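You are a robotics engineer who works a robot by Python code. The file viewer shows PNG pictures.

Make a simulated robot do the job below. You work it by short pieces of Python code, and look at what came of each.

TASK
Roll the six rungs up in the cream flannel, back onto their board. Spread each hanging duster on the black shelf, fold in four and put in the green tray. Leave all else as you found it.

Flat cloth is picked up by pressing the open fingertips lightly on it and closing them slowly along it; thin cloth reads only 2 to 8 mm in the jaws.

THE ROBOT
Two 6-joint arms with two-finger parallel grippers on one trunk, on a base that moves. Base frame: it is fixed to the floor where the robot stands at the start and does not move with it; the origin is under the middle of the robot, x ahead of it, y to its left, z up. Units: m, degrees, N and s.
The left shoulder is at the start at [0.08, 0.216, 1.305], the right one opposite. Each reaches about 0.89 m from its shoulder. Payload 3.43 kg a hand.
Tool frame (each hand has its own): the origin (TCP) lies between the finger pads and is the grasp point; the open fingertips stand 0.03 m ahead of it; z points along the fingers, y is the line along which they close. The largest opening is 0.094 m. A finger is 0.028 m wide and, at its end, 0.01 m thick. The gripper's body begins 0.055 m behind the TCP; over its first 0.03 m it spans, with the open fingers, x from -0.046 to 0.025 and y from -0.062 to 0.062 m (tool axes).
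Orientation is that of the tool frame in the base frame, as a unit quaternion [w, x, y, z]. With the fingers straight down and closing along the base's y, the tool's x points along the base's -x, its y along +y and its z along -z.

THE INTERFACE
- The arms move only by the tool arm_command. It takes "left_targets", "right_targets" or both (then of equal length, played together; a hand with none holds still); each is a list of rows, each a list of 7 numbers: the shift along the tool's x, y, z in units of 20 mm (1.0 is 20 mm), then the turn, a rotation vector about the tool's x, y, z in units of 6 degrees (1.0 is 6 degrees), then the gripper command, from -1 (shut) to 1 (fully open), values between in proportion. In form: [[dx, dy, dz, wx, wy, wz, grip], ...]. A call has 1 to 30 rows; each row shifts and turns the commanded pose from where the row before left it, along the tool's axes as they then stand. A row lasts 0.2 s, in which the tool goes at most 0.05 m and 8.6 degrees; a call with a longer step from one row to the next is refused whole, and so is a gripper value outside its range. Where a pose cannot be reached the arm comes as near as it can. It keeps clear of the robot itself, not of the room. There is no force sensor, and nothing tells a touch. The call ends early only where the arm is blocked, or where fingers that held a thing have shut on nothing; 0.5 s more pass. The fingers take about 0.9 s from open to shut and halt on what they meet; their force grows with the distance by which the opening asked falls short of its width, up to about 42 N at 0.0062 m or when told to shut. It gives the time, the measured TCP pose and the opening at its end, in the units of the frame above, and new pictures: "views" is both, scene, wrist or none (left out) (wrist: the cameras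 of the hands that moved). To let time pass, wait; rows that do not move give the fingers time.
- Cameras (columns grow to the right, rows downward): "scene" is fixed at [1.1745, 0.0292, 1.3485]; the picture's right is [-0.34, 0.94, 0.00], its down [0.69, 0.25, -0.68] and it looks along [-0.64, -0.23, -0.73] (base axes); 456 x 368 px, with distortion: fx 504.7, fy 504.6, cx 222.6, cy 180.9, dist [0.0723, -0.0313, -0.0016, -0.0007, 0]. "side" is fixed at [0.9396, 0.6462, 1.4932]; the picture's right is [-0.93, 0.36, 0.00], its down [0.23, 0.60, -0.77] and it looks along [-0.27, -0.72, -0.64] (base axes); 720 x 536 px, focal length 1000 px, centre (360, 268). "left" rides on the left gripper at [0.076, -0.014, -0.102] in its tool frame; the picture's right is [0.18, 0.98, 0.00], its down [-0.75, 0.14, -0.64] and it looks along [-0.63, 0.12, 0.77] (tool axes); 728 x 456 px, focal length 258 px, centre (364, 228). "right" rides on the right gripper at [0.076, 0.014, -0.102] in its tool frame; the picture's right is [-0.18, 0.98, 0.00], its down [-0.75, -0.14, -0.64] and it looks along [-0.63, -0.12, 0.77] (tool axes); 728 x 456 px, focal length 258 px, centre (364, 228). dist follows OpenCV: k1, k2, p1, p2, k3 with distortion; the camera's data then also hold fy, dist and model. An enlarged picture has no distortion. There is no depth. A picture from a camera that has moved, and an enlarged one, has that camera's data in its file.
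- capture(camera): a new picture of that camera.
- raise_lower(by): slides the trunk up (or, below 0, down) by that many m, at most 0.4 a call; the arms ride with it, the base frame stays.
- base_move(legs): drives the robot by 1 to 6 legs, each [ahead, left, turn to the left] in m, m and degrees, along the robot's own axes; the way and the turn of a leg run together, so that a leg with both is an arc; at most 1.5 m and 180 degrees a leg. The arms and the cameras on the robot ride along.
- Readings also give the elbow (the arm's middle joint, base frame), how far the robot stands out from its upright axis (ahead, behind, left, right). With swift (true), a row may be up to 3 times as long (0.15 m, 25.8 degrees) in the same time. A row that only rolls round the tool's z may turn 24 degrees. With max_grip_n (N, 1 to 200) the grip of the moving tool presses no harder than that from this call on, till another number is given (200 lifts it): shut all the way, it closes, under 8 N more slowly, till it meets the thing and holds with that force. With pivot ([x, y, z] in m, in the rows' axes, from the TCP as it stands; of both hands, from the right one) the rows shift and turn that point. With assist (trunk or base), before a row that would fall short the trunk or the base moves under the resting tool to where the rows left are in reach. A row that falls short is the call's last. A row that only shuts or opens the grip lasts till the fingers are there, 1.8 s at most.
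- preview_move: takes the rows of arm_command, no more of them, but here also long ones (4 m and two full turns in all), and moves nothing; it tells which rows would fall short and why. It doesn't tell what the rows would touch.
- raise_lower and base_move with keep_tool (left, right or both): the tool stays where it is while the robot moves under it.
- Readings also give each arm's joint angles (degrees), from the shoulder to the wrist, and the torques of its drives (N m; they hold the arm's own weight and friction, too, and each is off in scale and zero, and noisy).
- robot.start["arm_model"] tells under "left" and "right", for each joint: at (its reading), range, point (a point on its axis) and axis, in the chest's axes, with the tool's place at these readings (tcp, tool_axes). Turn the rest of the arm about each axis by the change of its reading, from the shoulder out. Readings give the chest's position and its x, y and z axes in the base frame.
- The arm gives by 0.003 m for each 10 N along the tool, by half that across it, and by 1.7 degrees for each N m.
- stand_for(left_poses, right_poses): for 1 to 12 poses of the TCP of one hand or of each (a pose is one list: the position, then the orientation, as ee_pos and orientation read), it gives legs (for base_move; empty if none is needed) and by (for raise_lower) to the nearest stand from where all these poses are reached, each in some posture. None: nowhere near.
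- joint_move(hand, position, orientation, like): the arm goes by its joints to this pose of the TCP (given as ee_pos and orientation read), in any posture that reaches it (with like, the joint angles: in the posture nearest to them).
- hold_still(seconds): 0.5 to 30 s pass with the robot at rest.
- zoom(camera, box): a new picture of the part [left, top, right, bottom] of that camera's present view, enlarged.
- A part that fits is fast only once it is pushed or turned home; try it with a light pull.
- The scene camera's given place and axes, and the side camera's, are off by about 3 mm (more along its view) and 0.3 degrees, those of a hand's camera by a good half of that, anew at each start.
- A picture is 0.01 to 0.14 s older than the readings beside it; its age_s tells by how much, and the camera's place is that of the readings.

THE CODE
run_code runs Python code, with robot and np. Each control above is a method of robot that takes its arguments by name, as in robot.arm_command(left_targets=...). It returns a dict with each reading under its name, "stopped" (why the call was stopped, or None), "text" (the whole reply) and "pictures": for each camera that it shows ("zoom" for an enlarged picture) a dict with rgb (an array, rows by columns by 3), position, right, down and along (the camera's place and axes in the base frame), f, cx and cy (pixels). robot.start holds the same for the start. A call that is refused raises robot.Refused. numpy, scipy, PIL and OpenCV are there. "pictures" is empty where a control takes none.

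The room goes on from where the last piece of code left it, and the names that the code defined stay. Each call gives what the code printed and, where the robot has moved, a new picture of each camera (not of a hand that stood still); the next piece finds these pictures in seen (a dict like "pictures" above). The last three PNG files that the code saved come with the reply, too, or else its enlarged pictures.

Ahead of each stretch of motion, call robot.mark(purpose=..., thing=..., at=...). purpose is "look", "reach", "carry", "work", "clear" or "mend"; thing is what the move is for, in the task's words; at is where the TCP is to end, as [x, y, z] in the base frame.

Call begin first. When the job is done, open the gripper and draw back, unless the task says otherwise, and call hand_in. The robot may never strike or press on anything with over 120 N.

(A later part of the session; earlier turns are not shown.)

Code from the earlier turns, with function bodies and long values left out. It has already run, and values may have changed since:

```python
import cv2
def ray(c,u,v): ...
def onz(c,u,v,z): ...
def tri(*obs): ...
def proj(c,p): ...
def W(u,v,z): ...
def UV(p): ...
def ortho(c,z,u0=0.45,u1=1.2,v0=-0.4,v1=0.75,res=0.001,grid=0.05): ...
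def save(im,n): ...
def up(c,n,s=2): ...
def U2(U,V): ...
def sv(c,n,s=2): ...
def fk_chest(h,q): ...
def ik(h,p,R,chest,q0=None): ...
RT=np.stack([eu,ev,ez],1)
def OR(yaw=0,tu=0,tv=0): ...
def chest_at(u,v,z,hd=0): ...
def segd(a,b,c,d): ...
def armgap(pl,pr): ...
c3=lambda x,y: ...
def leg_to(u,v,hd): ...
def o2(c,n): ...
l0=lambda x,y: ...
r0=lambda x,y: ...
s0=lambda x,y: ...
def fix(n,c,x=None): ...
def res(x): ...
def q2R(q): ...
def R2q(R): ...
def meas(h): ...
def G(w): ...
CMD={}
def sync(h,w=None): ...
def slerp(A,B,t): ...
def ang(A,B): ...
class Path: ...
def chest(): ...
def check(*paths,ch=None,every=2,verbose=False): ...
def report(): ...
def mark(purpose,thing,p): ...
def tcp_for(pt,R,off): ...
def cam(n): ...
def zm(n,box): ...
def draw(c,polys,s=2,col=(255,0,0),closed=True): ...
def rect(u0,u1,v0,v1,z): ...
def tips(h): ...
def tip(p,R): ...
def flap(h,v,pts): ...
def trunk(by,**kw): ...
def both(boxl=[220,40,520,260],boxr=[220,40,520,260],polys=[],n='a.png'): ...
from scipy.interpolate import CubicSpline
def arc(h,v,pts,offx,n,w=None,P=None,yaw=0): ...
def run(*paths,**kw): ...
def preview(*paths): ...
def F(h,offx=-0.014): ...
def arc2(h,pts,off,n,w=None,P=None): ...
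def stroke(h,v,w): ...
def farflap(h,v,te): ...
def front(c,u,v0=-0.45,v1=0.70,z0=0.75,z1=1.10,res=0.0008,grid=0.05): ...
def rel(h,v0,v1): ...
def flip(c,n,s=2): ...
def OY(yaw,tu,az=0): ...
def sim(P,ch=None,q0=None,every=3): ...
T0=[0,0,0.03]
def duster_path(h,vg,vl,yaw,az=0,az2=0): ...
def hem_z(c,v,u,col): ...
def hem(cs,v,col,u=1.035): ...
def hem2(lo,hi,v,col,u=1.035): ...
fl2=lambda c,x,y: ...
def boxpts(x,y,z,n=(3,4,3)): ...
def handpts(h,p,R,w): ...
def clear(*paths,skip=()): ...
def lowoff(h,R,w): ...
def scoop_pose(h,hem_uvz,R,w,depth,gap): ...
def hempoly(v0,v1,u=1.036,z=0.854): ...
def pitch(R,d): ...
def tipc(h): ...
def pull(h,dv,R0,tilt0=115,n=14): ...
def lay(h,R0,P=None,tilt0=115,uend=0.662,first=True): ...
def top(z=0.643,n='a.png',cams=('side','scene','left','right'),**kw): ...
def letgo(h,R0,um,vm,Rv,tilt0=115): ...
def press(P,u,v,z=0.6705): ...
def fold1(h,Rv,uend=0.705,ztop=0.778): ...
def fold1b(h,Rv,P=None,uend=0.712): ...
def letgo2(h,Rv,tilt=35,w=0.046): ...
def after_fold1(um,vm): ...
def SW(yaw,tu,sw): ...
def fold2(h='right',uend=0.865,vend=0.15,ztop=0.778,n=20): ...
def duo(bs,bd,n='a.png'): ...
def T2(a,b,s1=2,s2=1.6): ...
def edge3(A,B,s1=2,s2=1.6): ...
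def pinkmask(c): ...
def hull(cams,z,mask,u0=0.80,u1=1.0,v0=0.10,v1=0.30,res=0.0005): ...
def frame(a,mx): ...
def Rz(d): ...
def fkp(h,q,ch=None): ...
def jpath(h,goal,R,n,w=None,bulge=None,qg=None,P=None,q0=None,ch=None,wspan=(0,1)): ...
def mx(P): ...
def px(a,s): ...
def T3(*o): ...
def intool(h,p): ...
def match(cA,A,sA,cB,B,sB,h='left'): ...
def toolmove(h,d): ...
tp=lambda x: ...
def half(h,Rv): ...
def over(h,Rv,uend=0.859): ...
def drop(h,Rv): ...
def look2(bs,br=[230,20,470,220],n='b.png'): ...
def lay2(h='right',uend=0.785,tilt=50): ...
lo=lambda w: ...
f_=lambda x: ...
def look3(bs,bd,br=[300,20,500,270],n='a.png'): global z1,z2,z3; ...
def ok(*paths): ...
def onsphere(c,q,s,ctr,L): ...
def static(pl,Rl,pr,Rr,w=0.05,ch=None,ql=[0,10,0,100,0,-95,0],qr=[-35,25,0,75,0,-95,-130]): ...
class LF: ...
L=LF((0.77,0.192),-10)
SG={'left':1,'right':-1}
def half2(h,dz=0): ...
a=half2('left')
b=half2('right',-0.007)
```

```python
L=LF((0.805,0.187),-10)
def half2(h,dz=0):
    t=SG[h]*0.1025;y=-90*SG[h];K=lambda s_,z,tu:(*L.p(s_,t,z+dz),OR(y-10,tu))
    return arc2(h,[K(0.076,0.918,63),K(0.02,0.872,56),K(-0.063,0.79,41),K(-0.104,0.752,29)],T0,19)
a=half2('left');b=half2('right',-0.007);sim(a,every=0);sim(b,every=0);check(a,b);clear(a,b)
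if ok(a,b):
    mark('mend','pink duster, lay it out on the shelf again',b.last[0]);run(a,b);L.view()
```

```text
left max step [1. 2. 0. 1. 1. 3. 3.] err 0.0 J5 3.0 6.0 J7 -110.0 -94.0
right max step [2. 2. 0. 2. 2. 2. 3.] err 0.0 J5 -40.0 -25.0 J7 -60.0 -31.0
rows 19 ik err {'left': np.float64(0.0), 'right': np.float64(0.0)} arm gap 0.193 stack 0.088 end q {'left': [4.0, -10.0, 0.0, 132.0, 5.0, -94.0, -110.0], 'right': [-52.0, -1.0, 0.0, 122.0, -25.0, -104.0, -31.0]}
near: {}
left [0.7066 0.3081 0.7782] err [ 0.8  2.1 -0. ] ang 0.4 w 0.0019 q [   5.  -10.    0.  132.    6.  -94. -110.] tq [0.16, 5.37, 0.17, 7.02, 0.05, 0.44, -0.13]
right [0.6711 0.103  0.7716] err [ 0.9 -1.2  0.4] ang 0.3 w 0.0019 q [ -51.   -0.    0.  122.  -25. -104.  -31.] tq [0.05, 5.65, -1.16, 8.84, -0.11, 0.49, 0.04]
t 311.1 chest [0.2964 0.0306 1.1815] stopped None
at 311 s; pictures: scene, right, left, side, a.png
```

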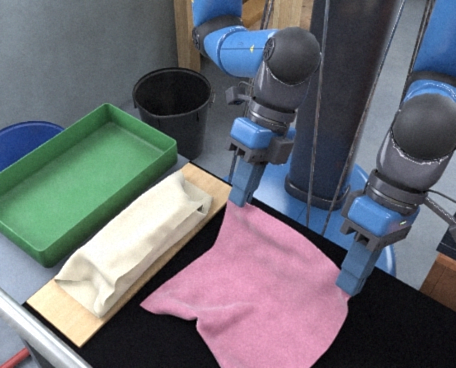

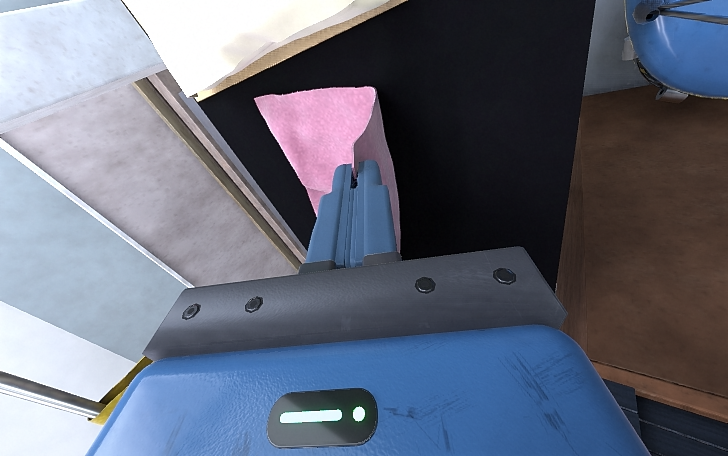

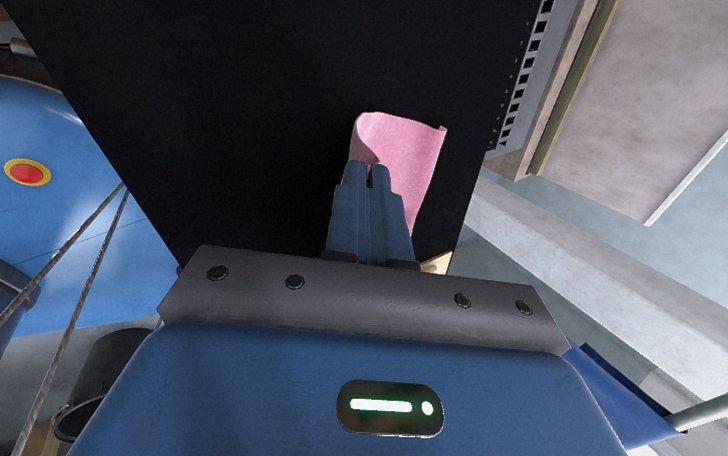

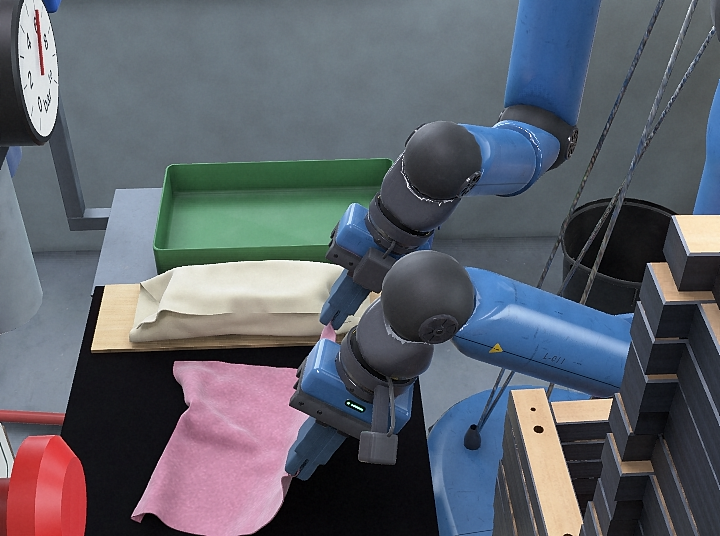

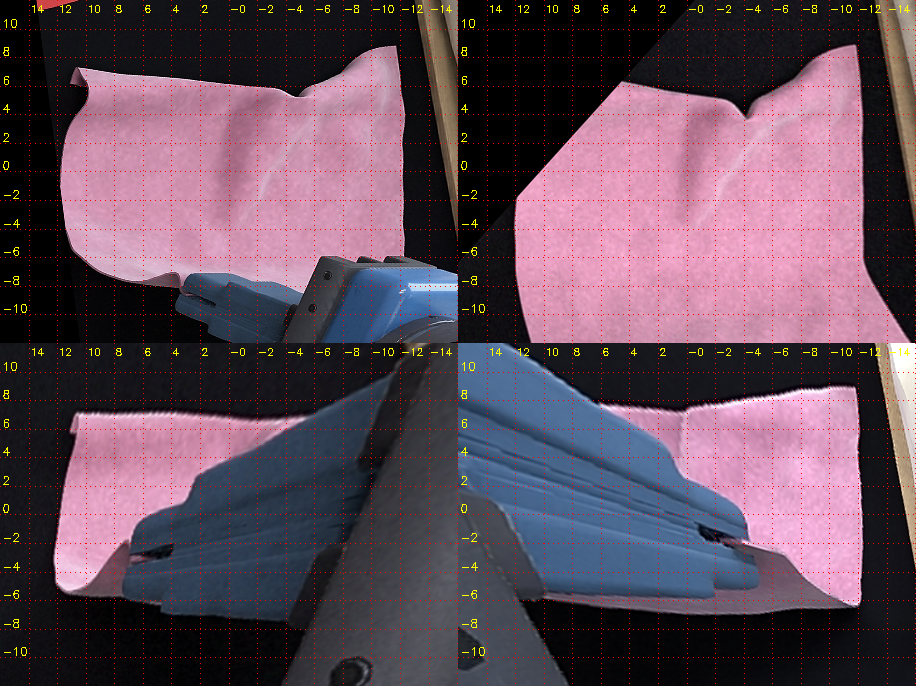

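```python
def KK(h,s_,z,tu,dz=0,t=0.1025): return (*L.p(s_,SG[h]*t,z+dz),OR(-90*SG[h]+L.rot,tu))
def uplift(h,dz=0): return arc2(h,[KK(h,-0.03,0.835,46,dz),KK(h,0.05,0.925,60,dz),KK(h,0.135,0.925,62,dz)],T0,14).wait(3)
a=uplift('left');b=uplift('right',-0.007);check(a,b);clear(a,b)
if ok(a,b):
    mark('mend','pink duster, free its tucked hem',b.last[0]);run(a,b);A=cam('left')['rgb'];B=cam('right')['rgb']
```

```text
rows 17 ik err {'left': np.float64(0.0), 'right': np.float64(0.0)} arm gap 0.193 stack 0.088 end q {'left': [-6.0, 17.0, 0.0, 116.0, 1.0, -71.0, -101.0], 'right': [-30.0, 15.0, 0.0, 117.0, -33.0, -78.0, -53.0]}
near: {}
left [0.9303 0.2664 0.9384] err [ 1.1  1.9 -0.7] ang 0.2 w 0.0019 q [  -5.   17.    0.  116.    2.  -71. -102.] tq [0.05, 13.64, 0.03, 7.3, -0.01, 0.98, -0.14]
right [0.8953 0.0605 0.9318] err [ 1.6 -2.2 -0.3] ang 0.5 w 0.0019 q [-30.  15.   0. 117. -32. -79. -53.] tq [-1.04, 8.8, -0.99, 9.51, -0.31, 1.03, 0.09]
t 314.7 chest [0.2962 0.0305 1.1815] stopped None
at 315 s; pictures: scene, right, left, side
```

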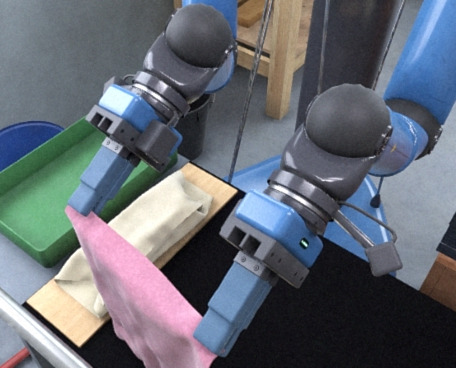

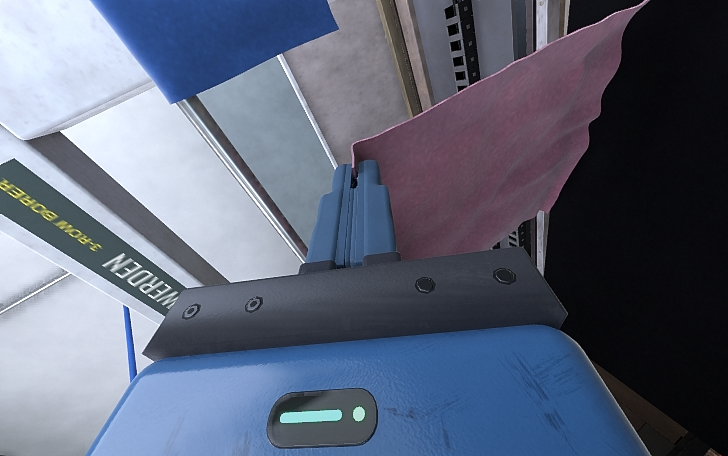

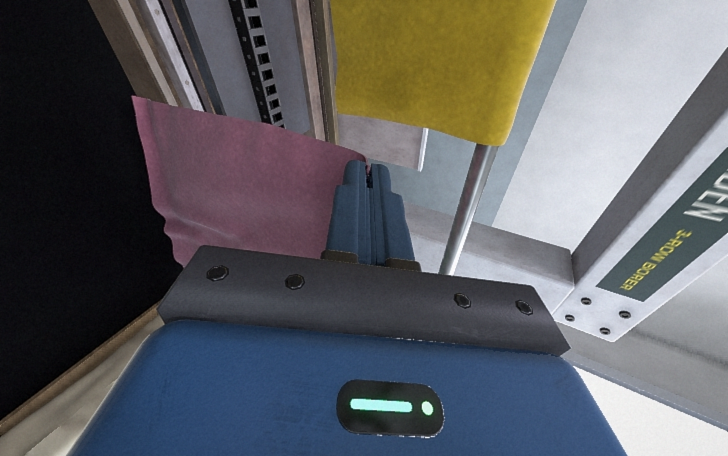

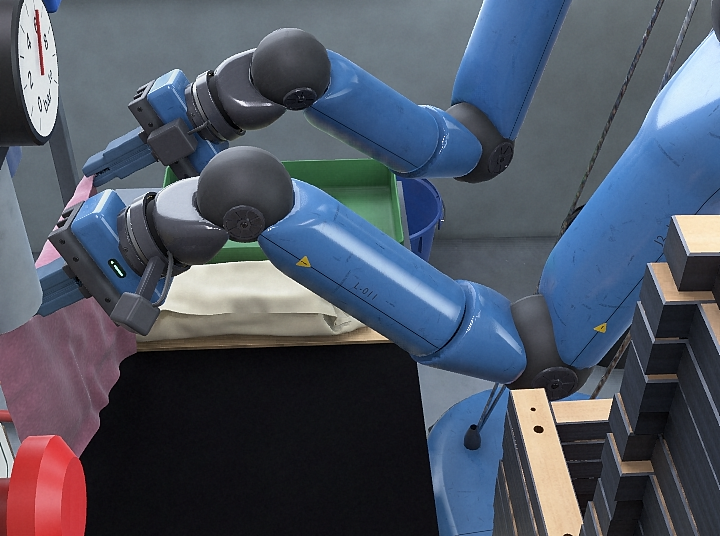

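```python
def half3(h,dz=0): return arc2(h,[KK(h,0.108,0.897,60,dz),KK(h,0.045,0.876,56,dz),KK(h,-0.012,0.846,50,dz),KK(h,-0.068,0.795,40,dz),KK(h,-0.104,0.756,29,dz)],T0,19)
a=half3('left');b=half3('right',-0.005);check(a,b);clear(a,b)
if ok(a,b):
    mark('mend','pink duster, lay it out on the shelf again',b.last[0]);run(a,b);L.view()
```

```text
rows 19 ik err {'left': np.float64(0.0), 'right': np.float64(0.0)} arm gap 0.193 stack 0.088 end q {'left': [4.0, -9.0, 0.0, 133.0, 5.0, -95.0, -109.0], 'right': [-52.0, -0.0, 0.0, 122.0, -25.0, -105.0, -32.0]}
near: {}
left [0.7064 0.3076 0.7817] err [ 0.5  1.6 -0.5] ang 0.4 w 0.0019 q [   4.   -9.    0.  132.    6.  -95. -110.] tq [-0.55, 5.67, 0.05, 7.42, 0.04, 0.58, -0.04]
right [0.6717 0.1027 0.7772] err [ 1.5 -1.4 -0. ] ang 0.4 w 0.0019 q [ -51.   -0.    0.  122.  -25. -104.  -32.] tq [-0.51, 5.33, -1.43, 9.11, -0.1, 0.49, 0.15]
t 319.7 chest [0.2964 0.0306 1.1815] stopped None
at 320 s; pictures: scene, right, left, side, a.png
```

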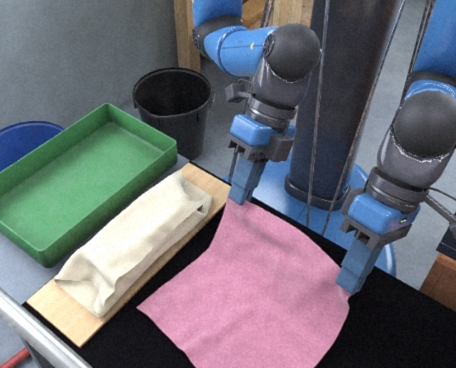

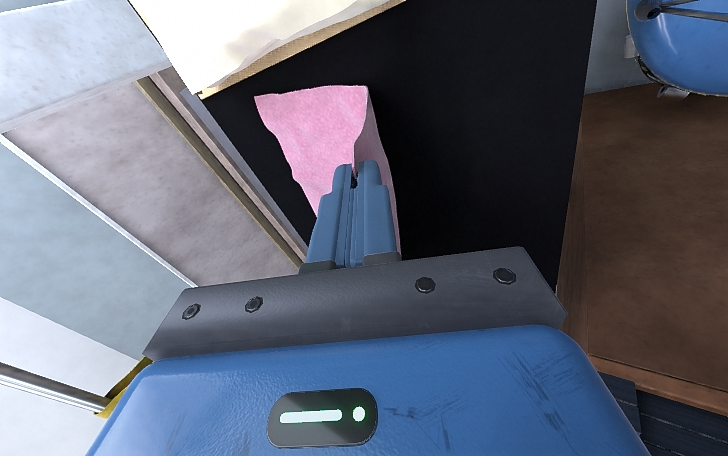

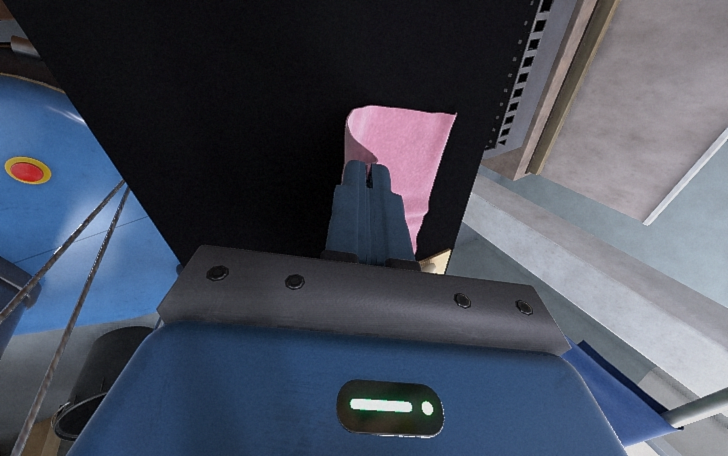

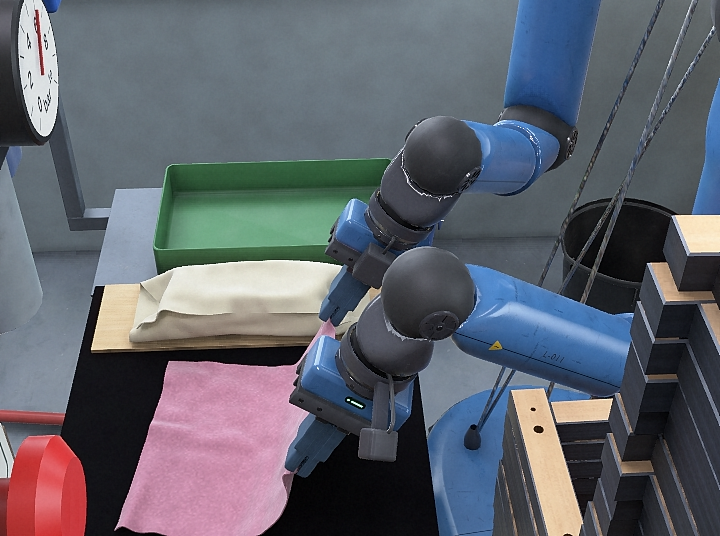

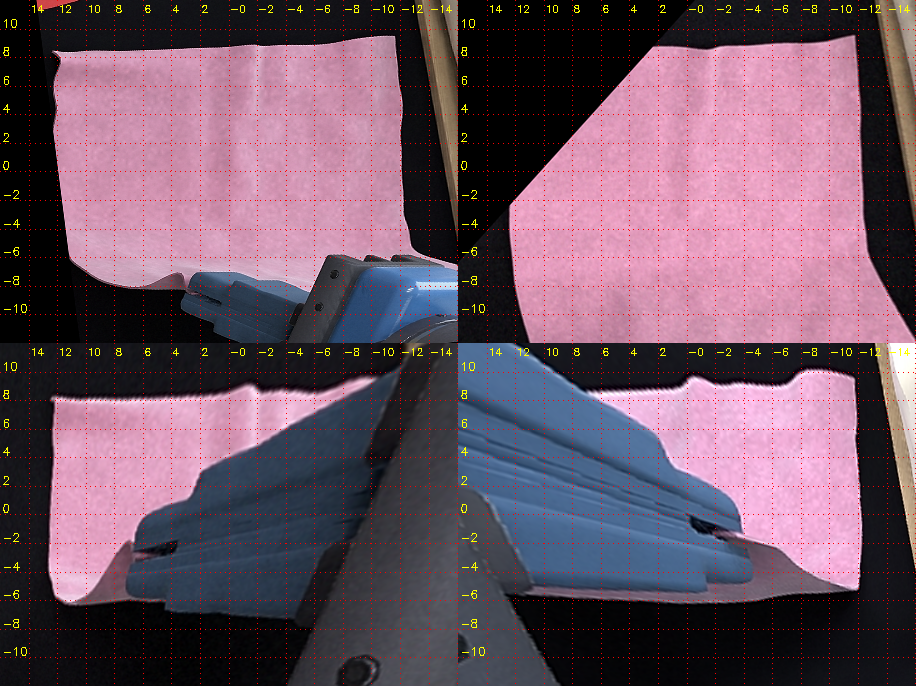

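```python
def over2(h,send,t):
    K=lambda s_,z,tu,f:(*L.p(s_,SG[h]*0.1025+f*(t-SG[h]*0.1025),z),OR(-90*SG[h]+L.rot,tu))
    return arc2(h,[K(-0.062,0.752,21,0.3),K(0.0,0.719,9,0.8),K(send-0.011,0.676,0,1),K(send,0.657,-4,1)],T0,14)
a=over2('left',0.045,0.106);b=over2('right',0.047,-0.098);sim(a,every=0);sim(b,every=0);check(a,b);clear(a,b)
if ok(a,b):
    mark('work','pink duster, first fold',b.last[0]);run(a,b);L.view(0.646,a0=-0.08)
```

```text
left max step [1. 4. 0. 6. 1. 3. 1.] err 0.0 J5 -0.0 5.0 J7 -109.0 -103.0
right max step [3. 2. 0. 5. 3. 1. 2.] err 0.0 J5 -25.0 2.0 J7 -50.0 -32.0
rows 14 ik err {'left': np.float64(0.0), 'right': np.float64(0.0)} arm gap 0.193 stack 0.088 end q {'left': [-4.0, 31.0, 0.0, 67.0, -0.0, -101.0, -103.0], 'right': [-23.0, 27.0, 0.0, 73.0, 2.0, -103.0, -50.0]}
near: {'left finger shelf': (0.015, 14), 'right finger shelf': (0.015, 14)}
left [0.8708 0.2847 0.6869] err [ 1.   1.2 -0. ] ang 0.3 w 0.0019 q [  -4.   31.    0.   66.   -0. -101. -103.] tq [-0.06, 17.15, 0.14, 7.55, -0.08, -0.24, -0.1]
right [0.8378 0.0806 0.686 ] err [ 1.5 -1.7 -0.9] ang 0.3 w 0.0019 q [ -22.   27.    0.   73.    2. -103.  -50.] tq [-1.19, 11.53, -1.32, 9.95, 0.14, -0.13, 0.1]
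t 323.0 chest [0.2969 0.0306 1.1815] stopped None
at 323 s; pictures: scene, right, left, side, a.png
```

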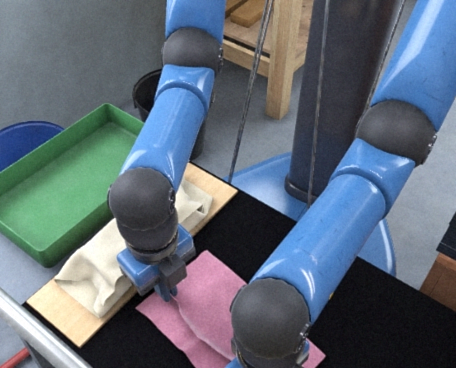

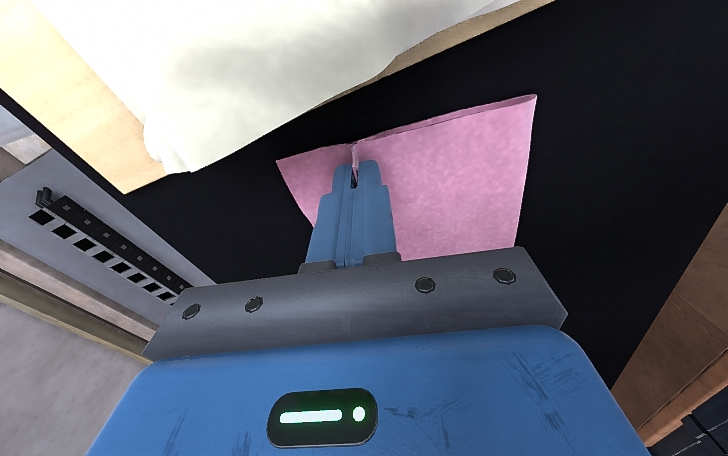

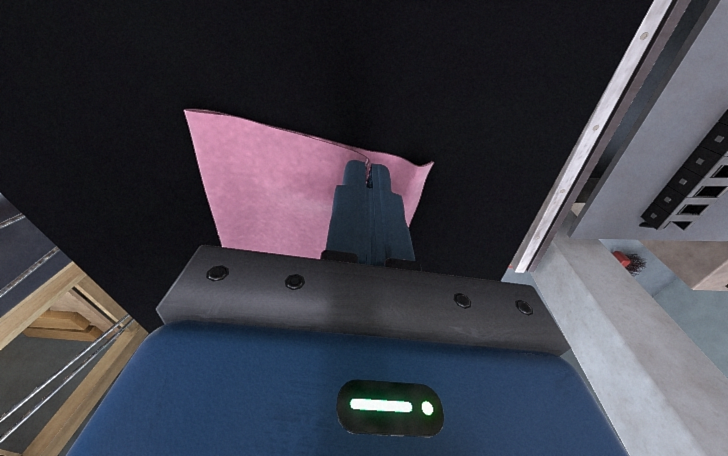

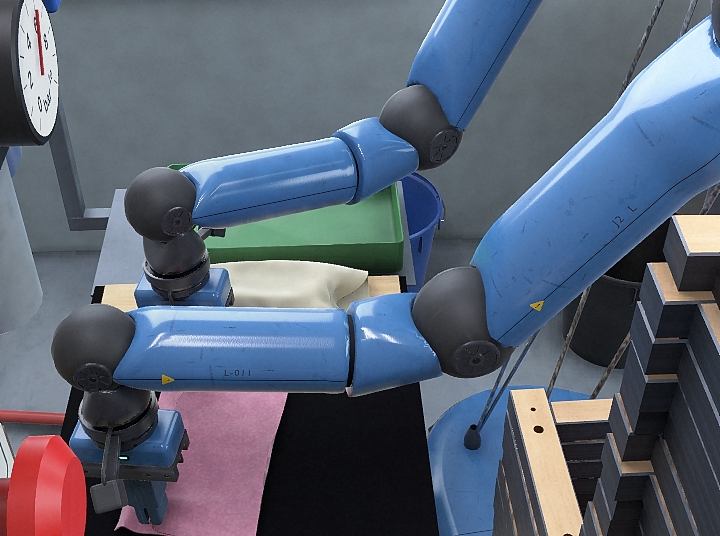

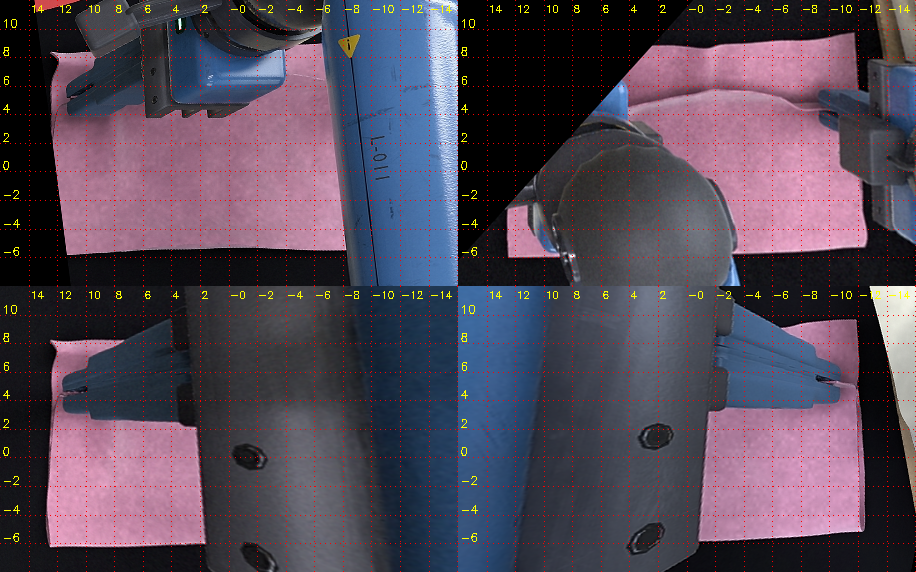

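```python
def drop2(h):
    t=tipc(h);P=Path(h);R=CMD[h][1]
    for ds,dz,w in [(0.003,0,0.018),(0.009,0,0.032),(0.015,0.001,0.032),(0.02,0.005,0.032)]: P.add(tcp_for(t+ds*L.e+[0,0,dz],R,T0),R,w)
    return P,L.loc(t)
def tandem(sl,sr,tm,z=0.672,w=0.05):
    a,t=drop2('left');arc2('left',[L.k(t[0]+0.02,t[1]-0.003,0.682,-84,-1),L.k(0.5*(t[0]+sl)-0.012,0.6*t[1]+0.4*tm,0.695,-46,4),L.k(sl,tm,z,0,8)],T0,15,w=w,P=a)
    b,t=drop2('right');arc2('right',[L.k(t[0]+0.024,t[1]+0.003,0.682,96,-2),L.k(sr,0.55*t[1]+0.45*tm,0.692,135,2),L.k(sr,tm,z,180,3)],T0,15,w=w,P=b)
    return a,b
a,b=tandem(-0.040,0.085,0.003);print(mx(a),mx(b));sim(a,every=4);sim(b,every=4);check(a,b);clear(a,b);print(ok(a,b))
```

```text
(np.float64(0.019), np.float64(8.3)) (np.float64(0.011), np.float64(8.2))
   0 [0.87  0.284 0.687] [  -4.   31.    0.   67.   -0. -101. -103.] 0.0 elbow [0.56 0.27 0.89]
   4 [0.89  0.28  0.692] [  -4.   34.    0.   61.   -0.  -99. -103.] 0.0 elbow [0.58 0.27 0.9 ]
   8 [0.874 0.273 0.726] [  -5.   29.    0.   76.    0. -105.  -86.] 0.0 elbow [0.56 0.26 0.88]
   12 [0.808 0.254 0.726] [  -7.   16.    0.   96.    1. -109.  -57.] 0.0 elbow [0.49 0.26 0.84]
   16 [0.771 0.219 0.71 ] [ -11.    9.    0.  103.    1. -105.  -21.] 0.0 elbow [0.44 0.25 0.83]
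   19 [0.762 0.198 0.702] [ -15.    7.    0.  104.    0. -103.   -2.] 0.0 elbow [0.43 0.24 0.83]
left max step [1. 3. 0. 5. 0. 2. 9.] err 0.0 J5 -0.0 1.0 J7 -103.0 -2.0
   0 [0.836 0.082 0.687] [ -23.   27.    0.   73.    2. -103.  -50.] 0.0 elbow [ 0.57 -0.08  0.87]
   4 [0.856 0.079 0.692] [ -21.   30.    0.   69.    2. -102.  -51.] 0.0 elbow [ 0.59 -0.07  0.89]
   8 [0.864 0.087 0.721] [ -22.   30.    0.   73.    0. -104.  -66.] 0.0 elbow [ 0.59 -0.07  0.89]
   12 [0.88  0.124 0.721] [-25.  35.   0.  66.  -1. -99. -95.] 0.0 elbow [ 0.6  -0.05  0.91]
   16 [0.886 0.159 0.709] [ -28.   40.    0.   54.   -2.  -92. -121.] 0.0 elbow [ 0.62 -0.02  0.93]
   19 [0.888 0.175 0.702] [ -29.   42.    0.   48.   -2.  -89. -134.] 0.0 elbow [ 0.62 -0.01  0.94]
right max step [1. 1. 0. 3. 1. 2. 7.] err 0.0 J5 -2.0 2.0 J7 -134.0 -50.0
rows 19 ik err {'left': np.float64(0.0), 'right': np.float64(0.0)} arm gap 0.106 stack 0.119 end q {'left': [-15.0, 7.0, 0.0, 104.0, 0.0, -103.0, -2.0], 'right': [-29.0, 42.0, 0.0, 48.0, -2.0, -89.0, -134.0]}
near: {'left finger shelf': (0.014, 2), 'right finger shelf': (0.014, 2)}
True
at 323 s; pictures: scene, side
```

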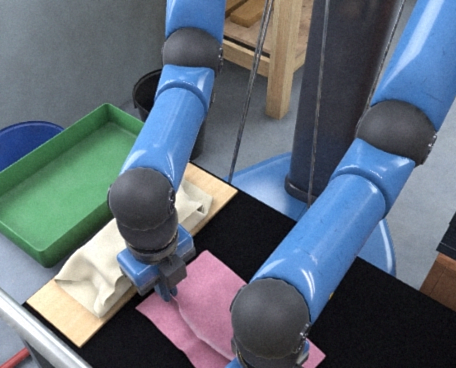

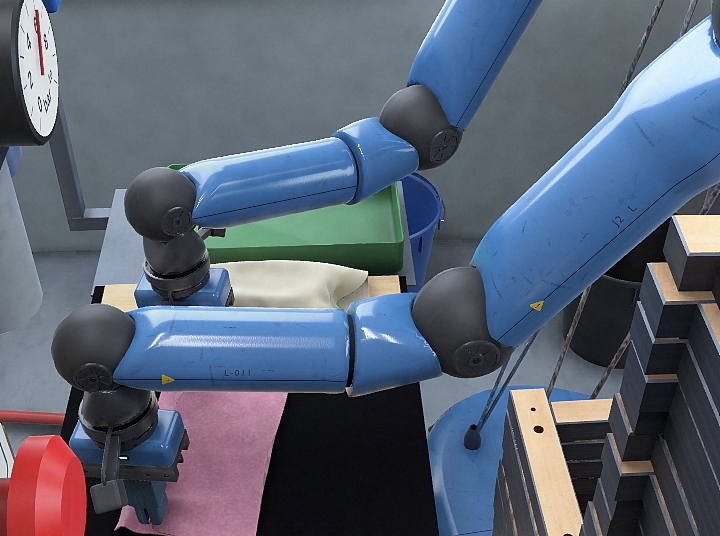

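```python
mark('reach','pink duster, ends of the second fold line',b.last[0]);run(a,b);L.view(0.645,a0=-0.08)
save(np.hstack([cam('left')['rgb'],cam('right')['rgb']]),'b.png')
```

```text
left [0.762  0.1989 0.7012] err [-0.   1.2 -0.5] ang 0.2 w 0.05 q [ -15.    7.    0.  104.    0. -103.   -2.] tq [0.35, 10.79, -0.08, 7.09, 0.05, 0.05, -0.16]
right [0.8891 0.1742 0.7012] err [ 1.4 -1.3 -0.8] ang 0.3 w 0.05 q [ -29.   43.    0.   48.   -2.  -88. -134.] tq [-0.67, 15.57, -1.19, 9.58, 0.14, 0.22, 0.05]
t 327.4 chest [0.2964 0.0305 1.1815] stopped None
at 327 s; pictures: scene, right, left, side, a.png, b.png
```

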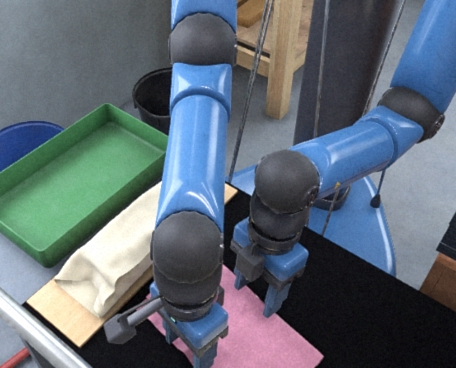

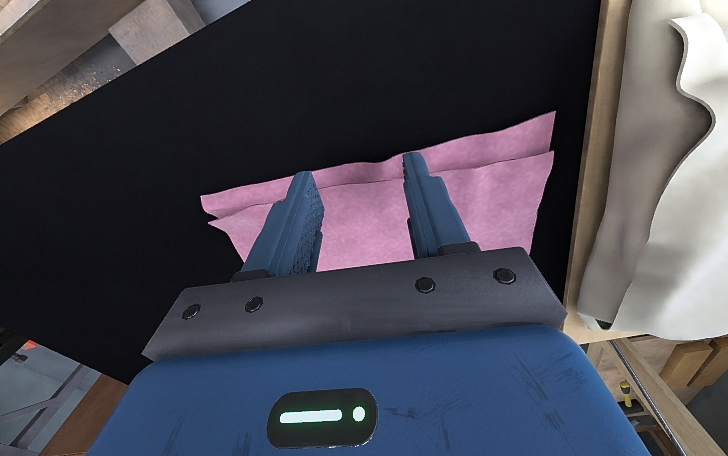

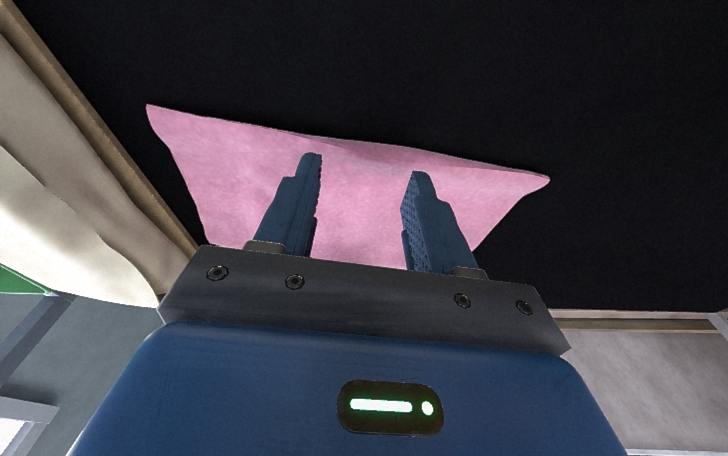

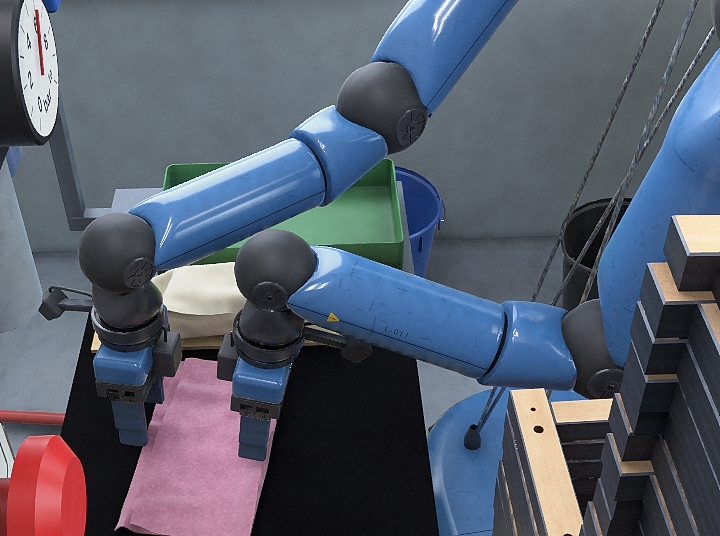

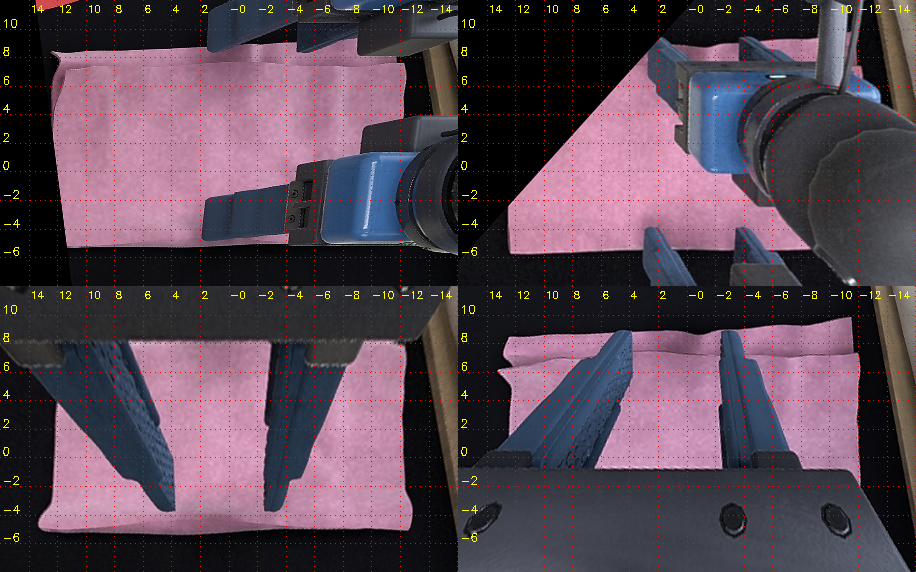

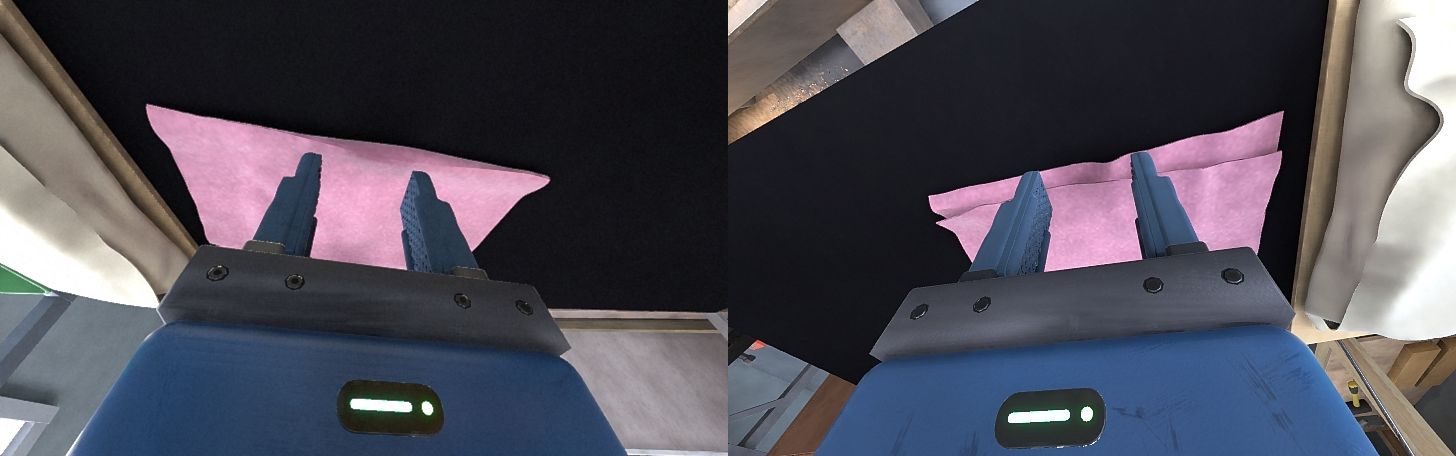

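```python
def pinch2(sl,sr,tm,zl=0.6428,zr=0.6413,nclose=8):
    out=[]
    for h,s_,z in (('left',sl,zl),('right',sr,zr)):
        R=CMD[h][1];P=Path(h).to(tcp_for(L.p(s_,tm,z+0.009),R,T0),n=2).to(tcp_for(L.p(s_,tm,z),R,T0),n=2).to(w=0,n=nclose,ease=False).wait(2);out.append(P)
    return out
a,b=pinch2(-0.035,0.0877,0.0035)
if ok(a,b):
    mark('reach','pink duster, pinch the second fold line',b.last[0]);run(a,b)
    both([250,70,480,230],[250,70,480,230],n='b.png');sv(zm('side',[100,340,310,536]),'a.png',1.4)
```

```text
left [0.7678 0.1979 0.6742] err [0.8 0.7 1.7] ang 0.4 w 0.0041 q [-15.   7.   0.  99.   0. -98.  -3.] tq [-0.59, 8.09, 0.08, 5.48, 0.18, -0.2, -0.05]
right [0.8911 0.174  0.6724] err [ 0.7 -1.5  1.1] ang 0.2 w 0.0026 q [ -29.   45.    0.   39.   -2.  -81. -133.] tq [-1.03, 14.03, -1.08, 8.1, 0.17, 0.19, 0.13]
t 333.9 chest [0.2958 0.0304 1.1815] stopped None
at 334 s; pictures: scene, right, left, side, b.png, a.png
```

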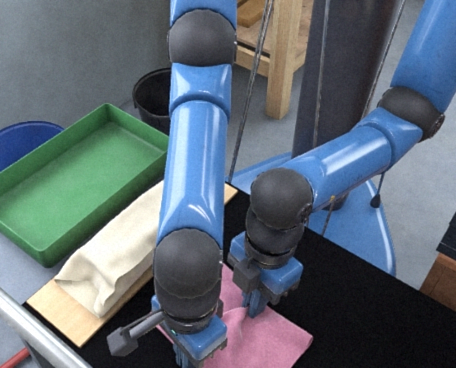

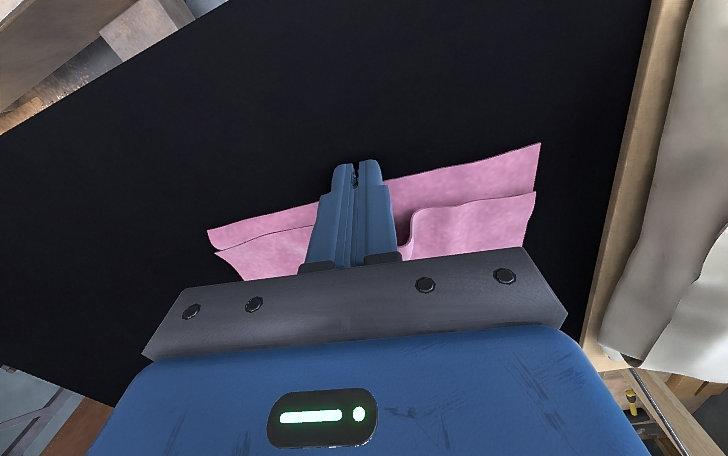

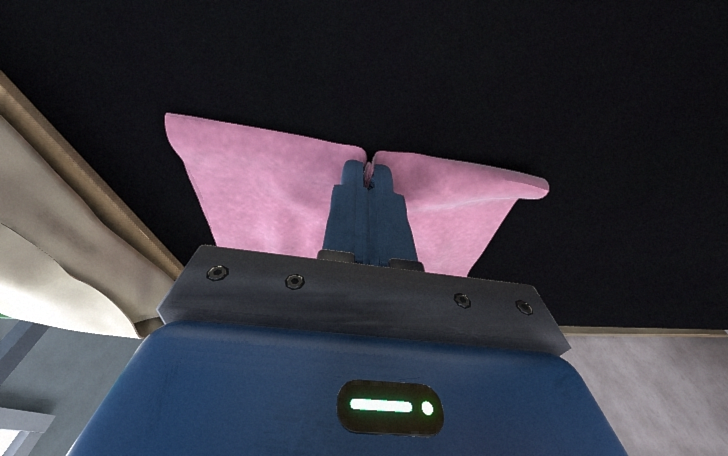

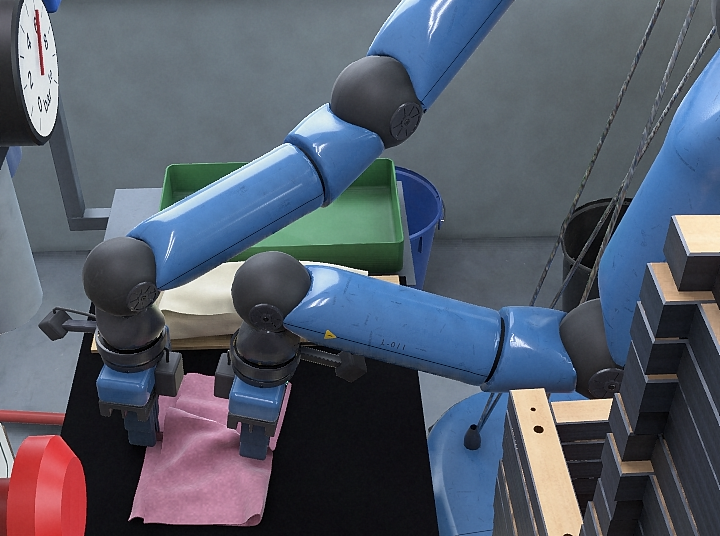

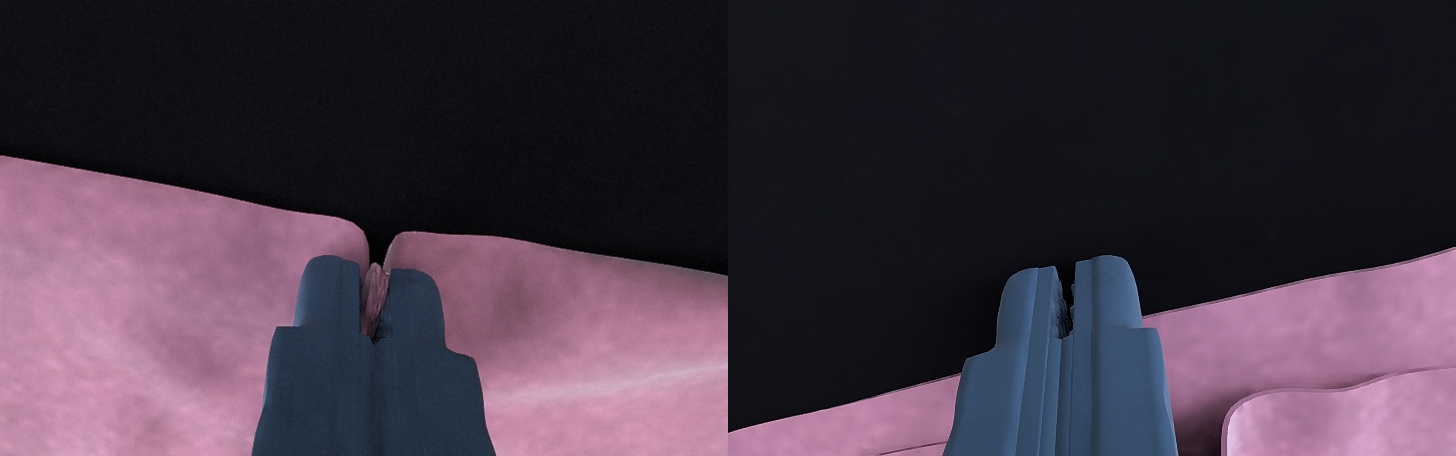

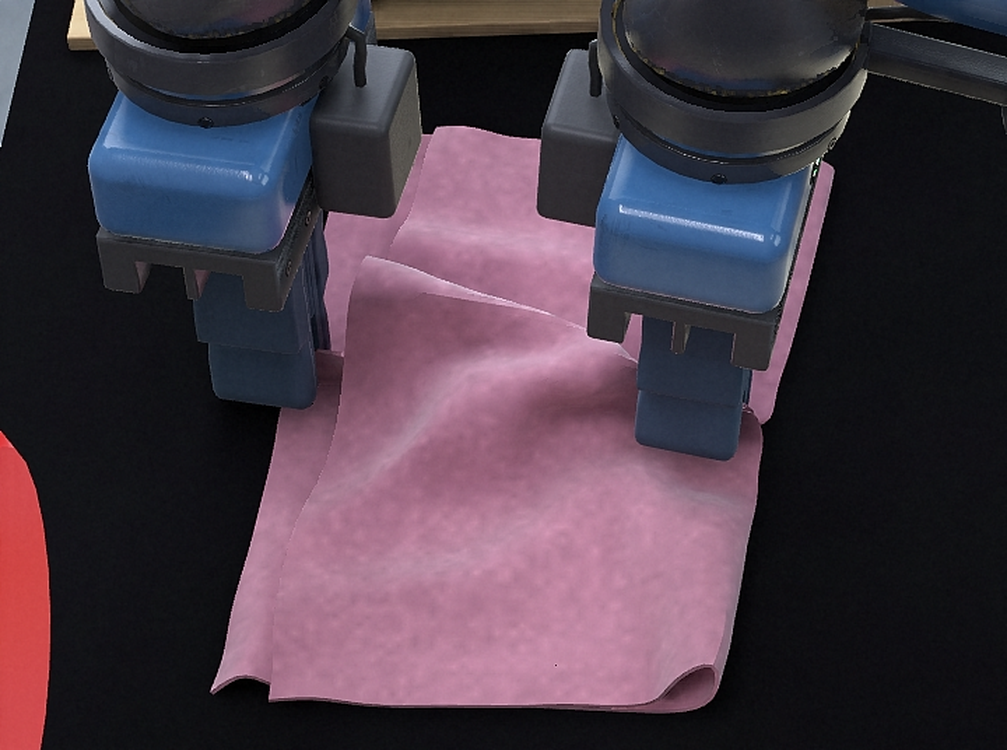

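```python
PAIR={}
def pair_now():
    l,r=tipc('left'),tipc('right');d=r-l;return 0.5*(l+r),np.degrees(np.arctan2(d[1],d[0])),np.linalg.norm(d[:2])
def pair_pose(k,h):
    u,v,z,ph,th,d,sl,sr=k;e=np.array([np.cos(np.radians(ph)),np.sin(np.radians(ph)),0])
    return (np.array([u,v,z])-0.5*d*e,Rz(ph)@OR(0,sl,th)) if h=='left' else (np.array([u,v,z])+0.5*d*e,Rz(ph)@OR(180,-sr,th))
def pair_path(keys,n,A=None,B=None,w=None,k0=None):
    """keys: (u,v,z,phi,pitch,spacing,left swivel,right swivel) of the two fingertips' midpoint"""
    K=np.array([PAIR['k'] if k0 is None else k0]+list(keys),float);s=np.r_[0,np.cumsum(np.linalg.norm(np.diff(K[:,:3],axis=0),axis=1)+0.001*np.hypot(np.diff(K[:,3]),np.diff(K[:,4])))]
    from scipy.interpolate import PchipInterpolator as PI
    cs=CubicSpline(s,K[:,:3],bc_type='natural') if len(K)>2 else PI(s,K[:,:3]);pi=PI(s,K[:,3:]);A=A or Path('left');B=B or Path('right')
    for i in range(1,n+1):
        t=i/n;t=min(0.5*t+0.5*(3*t*t-2*t**3),1)*s[-1];k=np.r_[cs(t),pi(t)]
        for P in (A,B): p,R=pair_pose(k,P.h);P.add(tcp_for(p,R,T0),R,w)
    A.key=K[-1];return A,B
def prun(A,B):
    if ok(A,B):
        r=run(A,B);PAIR['k']=A.key;return r
    return False
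c_,ph,d=pair_now();print(c_,ph,d);PAIR['k']=[*c_,ph,0,d,8,-3];d-=0.001
a,b=pair_path([(c_[0]+0.001,c_[1],0.69,ph-3,1,d,8,-3),(0.845,0.183,0.745,-38,9,d,6,0),(0.885,0.178,0.762,-90,18,d,3,3)],20);a.wait(2)
print(mx(a),mx(b));sim(a,every=4);sim(b,every=4);check(a,b);clear(a,b);print(ok(a,b))
```

```text
[0.8316 0.1859 0.6421] -10.0 0.12269999999999999
(np.float64(0.012), np.float64(6.7)) (np.float64(0.011), np.float64(6.7))
   0 [0.767 0.197 0.673] [-15.   7.   0.  99.   0. -98.  -2.] 0.0 elbow [0.43 0.24 0.83]
   4 [0.768 0.199 0.705] [ -15.    8.    0.  103.    0. -103.   -4.] 0.0 elbow [0.43 0.24 0.83]
   8 [0.774 0.206 0.748] [ -15.   11.    0.  108.   -2. -110.  -14.] 0.0 elbow [0.45 0.24 0.83]
   12 [0.797 0.221 0.778] [ -13.   14.    0.  108.   -5. -112.  -38.] 0.0 elbow [0.47 0.24 0.84]
   16 [0.838 0.235 0.788] [ -10.   18.    0.  104.   -3. -107.  -66.] 0.0 elbow [0.5  0.25 0.85]
   20 [0.876 0.24  0.79 ] [  -8.   22.    0.   98.    3. -102.  -89.] 0.0 elbow [0.52 0.25 0.86]
   22 [0.876 0.24  0.79 ] [  -8.   22.    0.   98.    3. -102.  -89.] 0.0 elbow [0.52 0.25 0.86]
left max step [1. 1. 0. 2. 1. 2. 7.] err 0.0 J5 -5.0 3.0 J7 -89.0 -2.0
   0 [0.89  0.175 0.671] [ -29.   45.    0.   38.   -2.  -81. -133.] 0.0 elbow [ 0.63 -0.01  0.95]
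   4 [0.89  0.174 0.705] [ -29.   42.    0.   49.   -2.  -89. -132.] 0.0 elbow [ 0.62 -0.01  0.94]
   8 [0.891 0.162 0.748] [ -27.   40.    0.   62.    0.  -97. -125.] 0.0 elbow [ 0.62 -0.03  0.93]
   12 [0.89  0.138 0.778] [ -24.   34.    0.   76.    3. -101. -106.] 0.0 elbow [ 0.6  -0.05  0.9 ]
   16 [0.885 0.12  0.788] [ -24.   29.    0.   86.   -0. -101.  -81.] 0.0 elbow [ 0.58 -0.06  0.88]
   20 [0.876 0.116 0.79 ] [ -27.   27.    0.   90.   -8. -100.  -59.] 0.0 elbow [ 0.56 -0.06  0.87]
right max step [1. 1. 0. 4. 2. 2. 7.] err 0.0 J5 -8.0 3.0 J7 -133.0 -59.0
rows 22 ik err {'left': np.float64(0.0), 'right': np.float64(0.0)} arm gap 0.105 stack 0.131 end q {'left': [-8.0, 22.0, 0.0, 98.0, 3.0, -102.0, -89.0], 'right': [-27.0, 27.0, 0.0, 90.0, -8.0, -100.0, -59.0]}
near: {'left finger shelf': (0.0, 0), 'right finger shelf': (0.0, 0)}
True
at 334 s; pictures: scene, side
```

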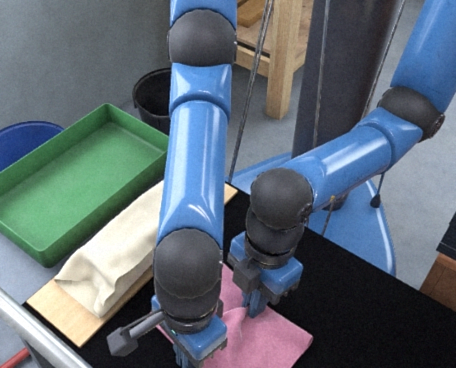

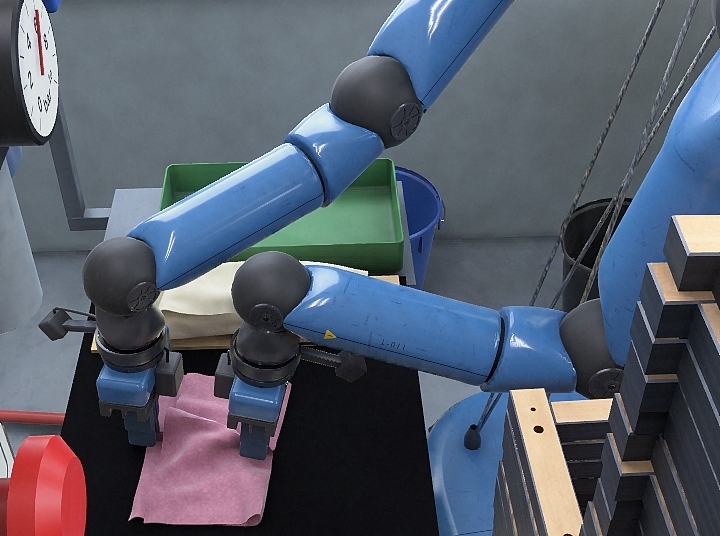

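```python
a,b=pair_path([(c_[0]+0.001,c_[1],0.69,ph-3,1,d,8,-3),(0.845,0.186,0.745,-38,9,d,6,0),(0.885,0.188,0.762,-90,18,d,3,3)],20);a.wait(2)
mark('work','pink duster, second fold',b.last[0]);prun(a,b)
duo([110,240,290,368],[80,300,280,520])
```

```text
left [0.8769 0.2516 0.7903] err [ 1.2  1.2 -0.2] ang 0.3 w 0.0039 q [  -6.   22.    0.   98.    4. -102.  -90.] tq [-0.15, 15.51, 0.42, 6.88, -0.17, 0.23, -0.12]
right [0.8772 0.1246 0.7902] err [ 1.4 -1.  -0.3] ang 0.2 w 0.0026 q [ -28.   28.    0.   89.   -8. -100.  -58.] tq [0.22, 12.42, -1.25, 9.36, 0.0, 0.31, 0.06]
t 338.5 chest [0.2964 0.0305 1.1815] stopped None
at 339 s; pictures: scene, right, left, side, a.png
```

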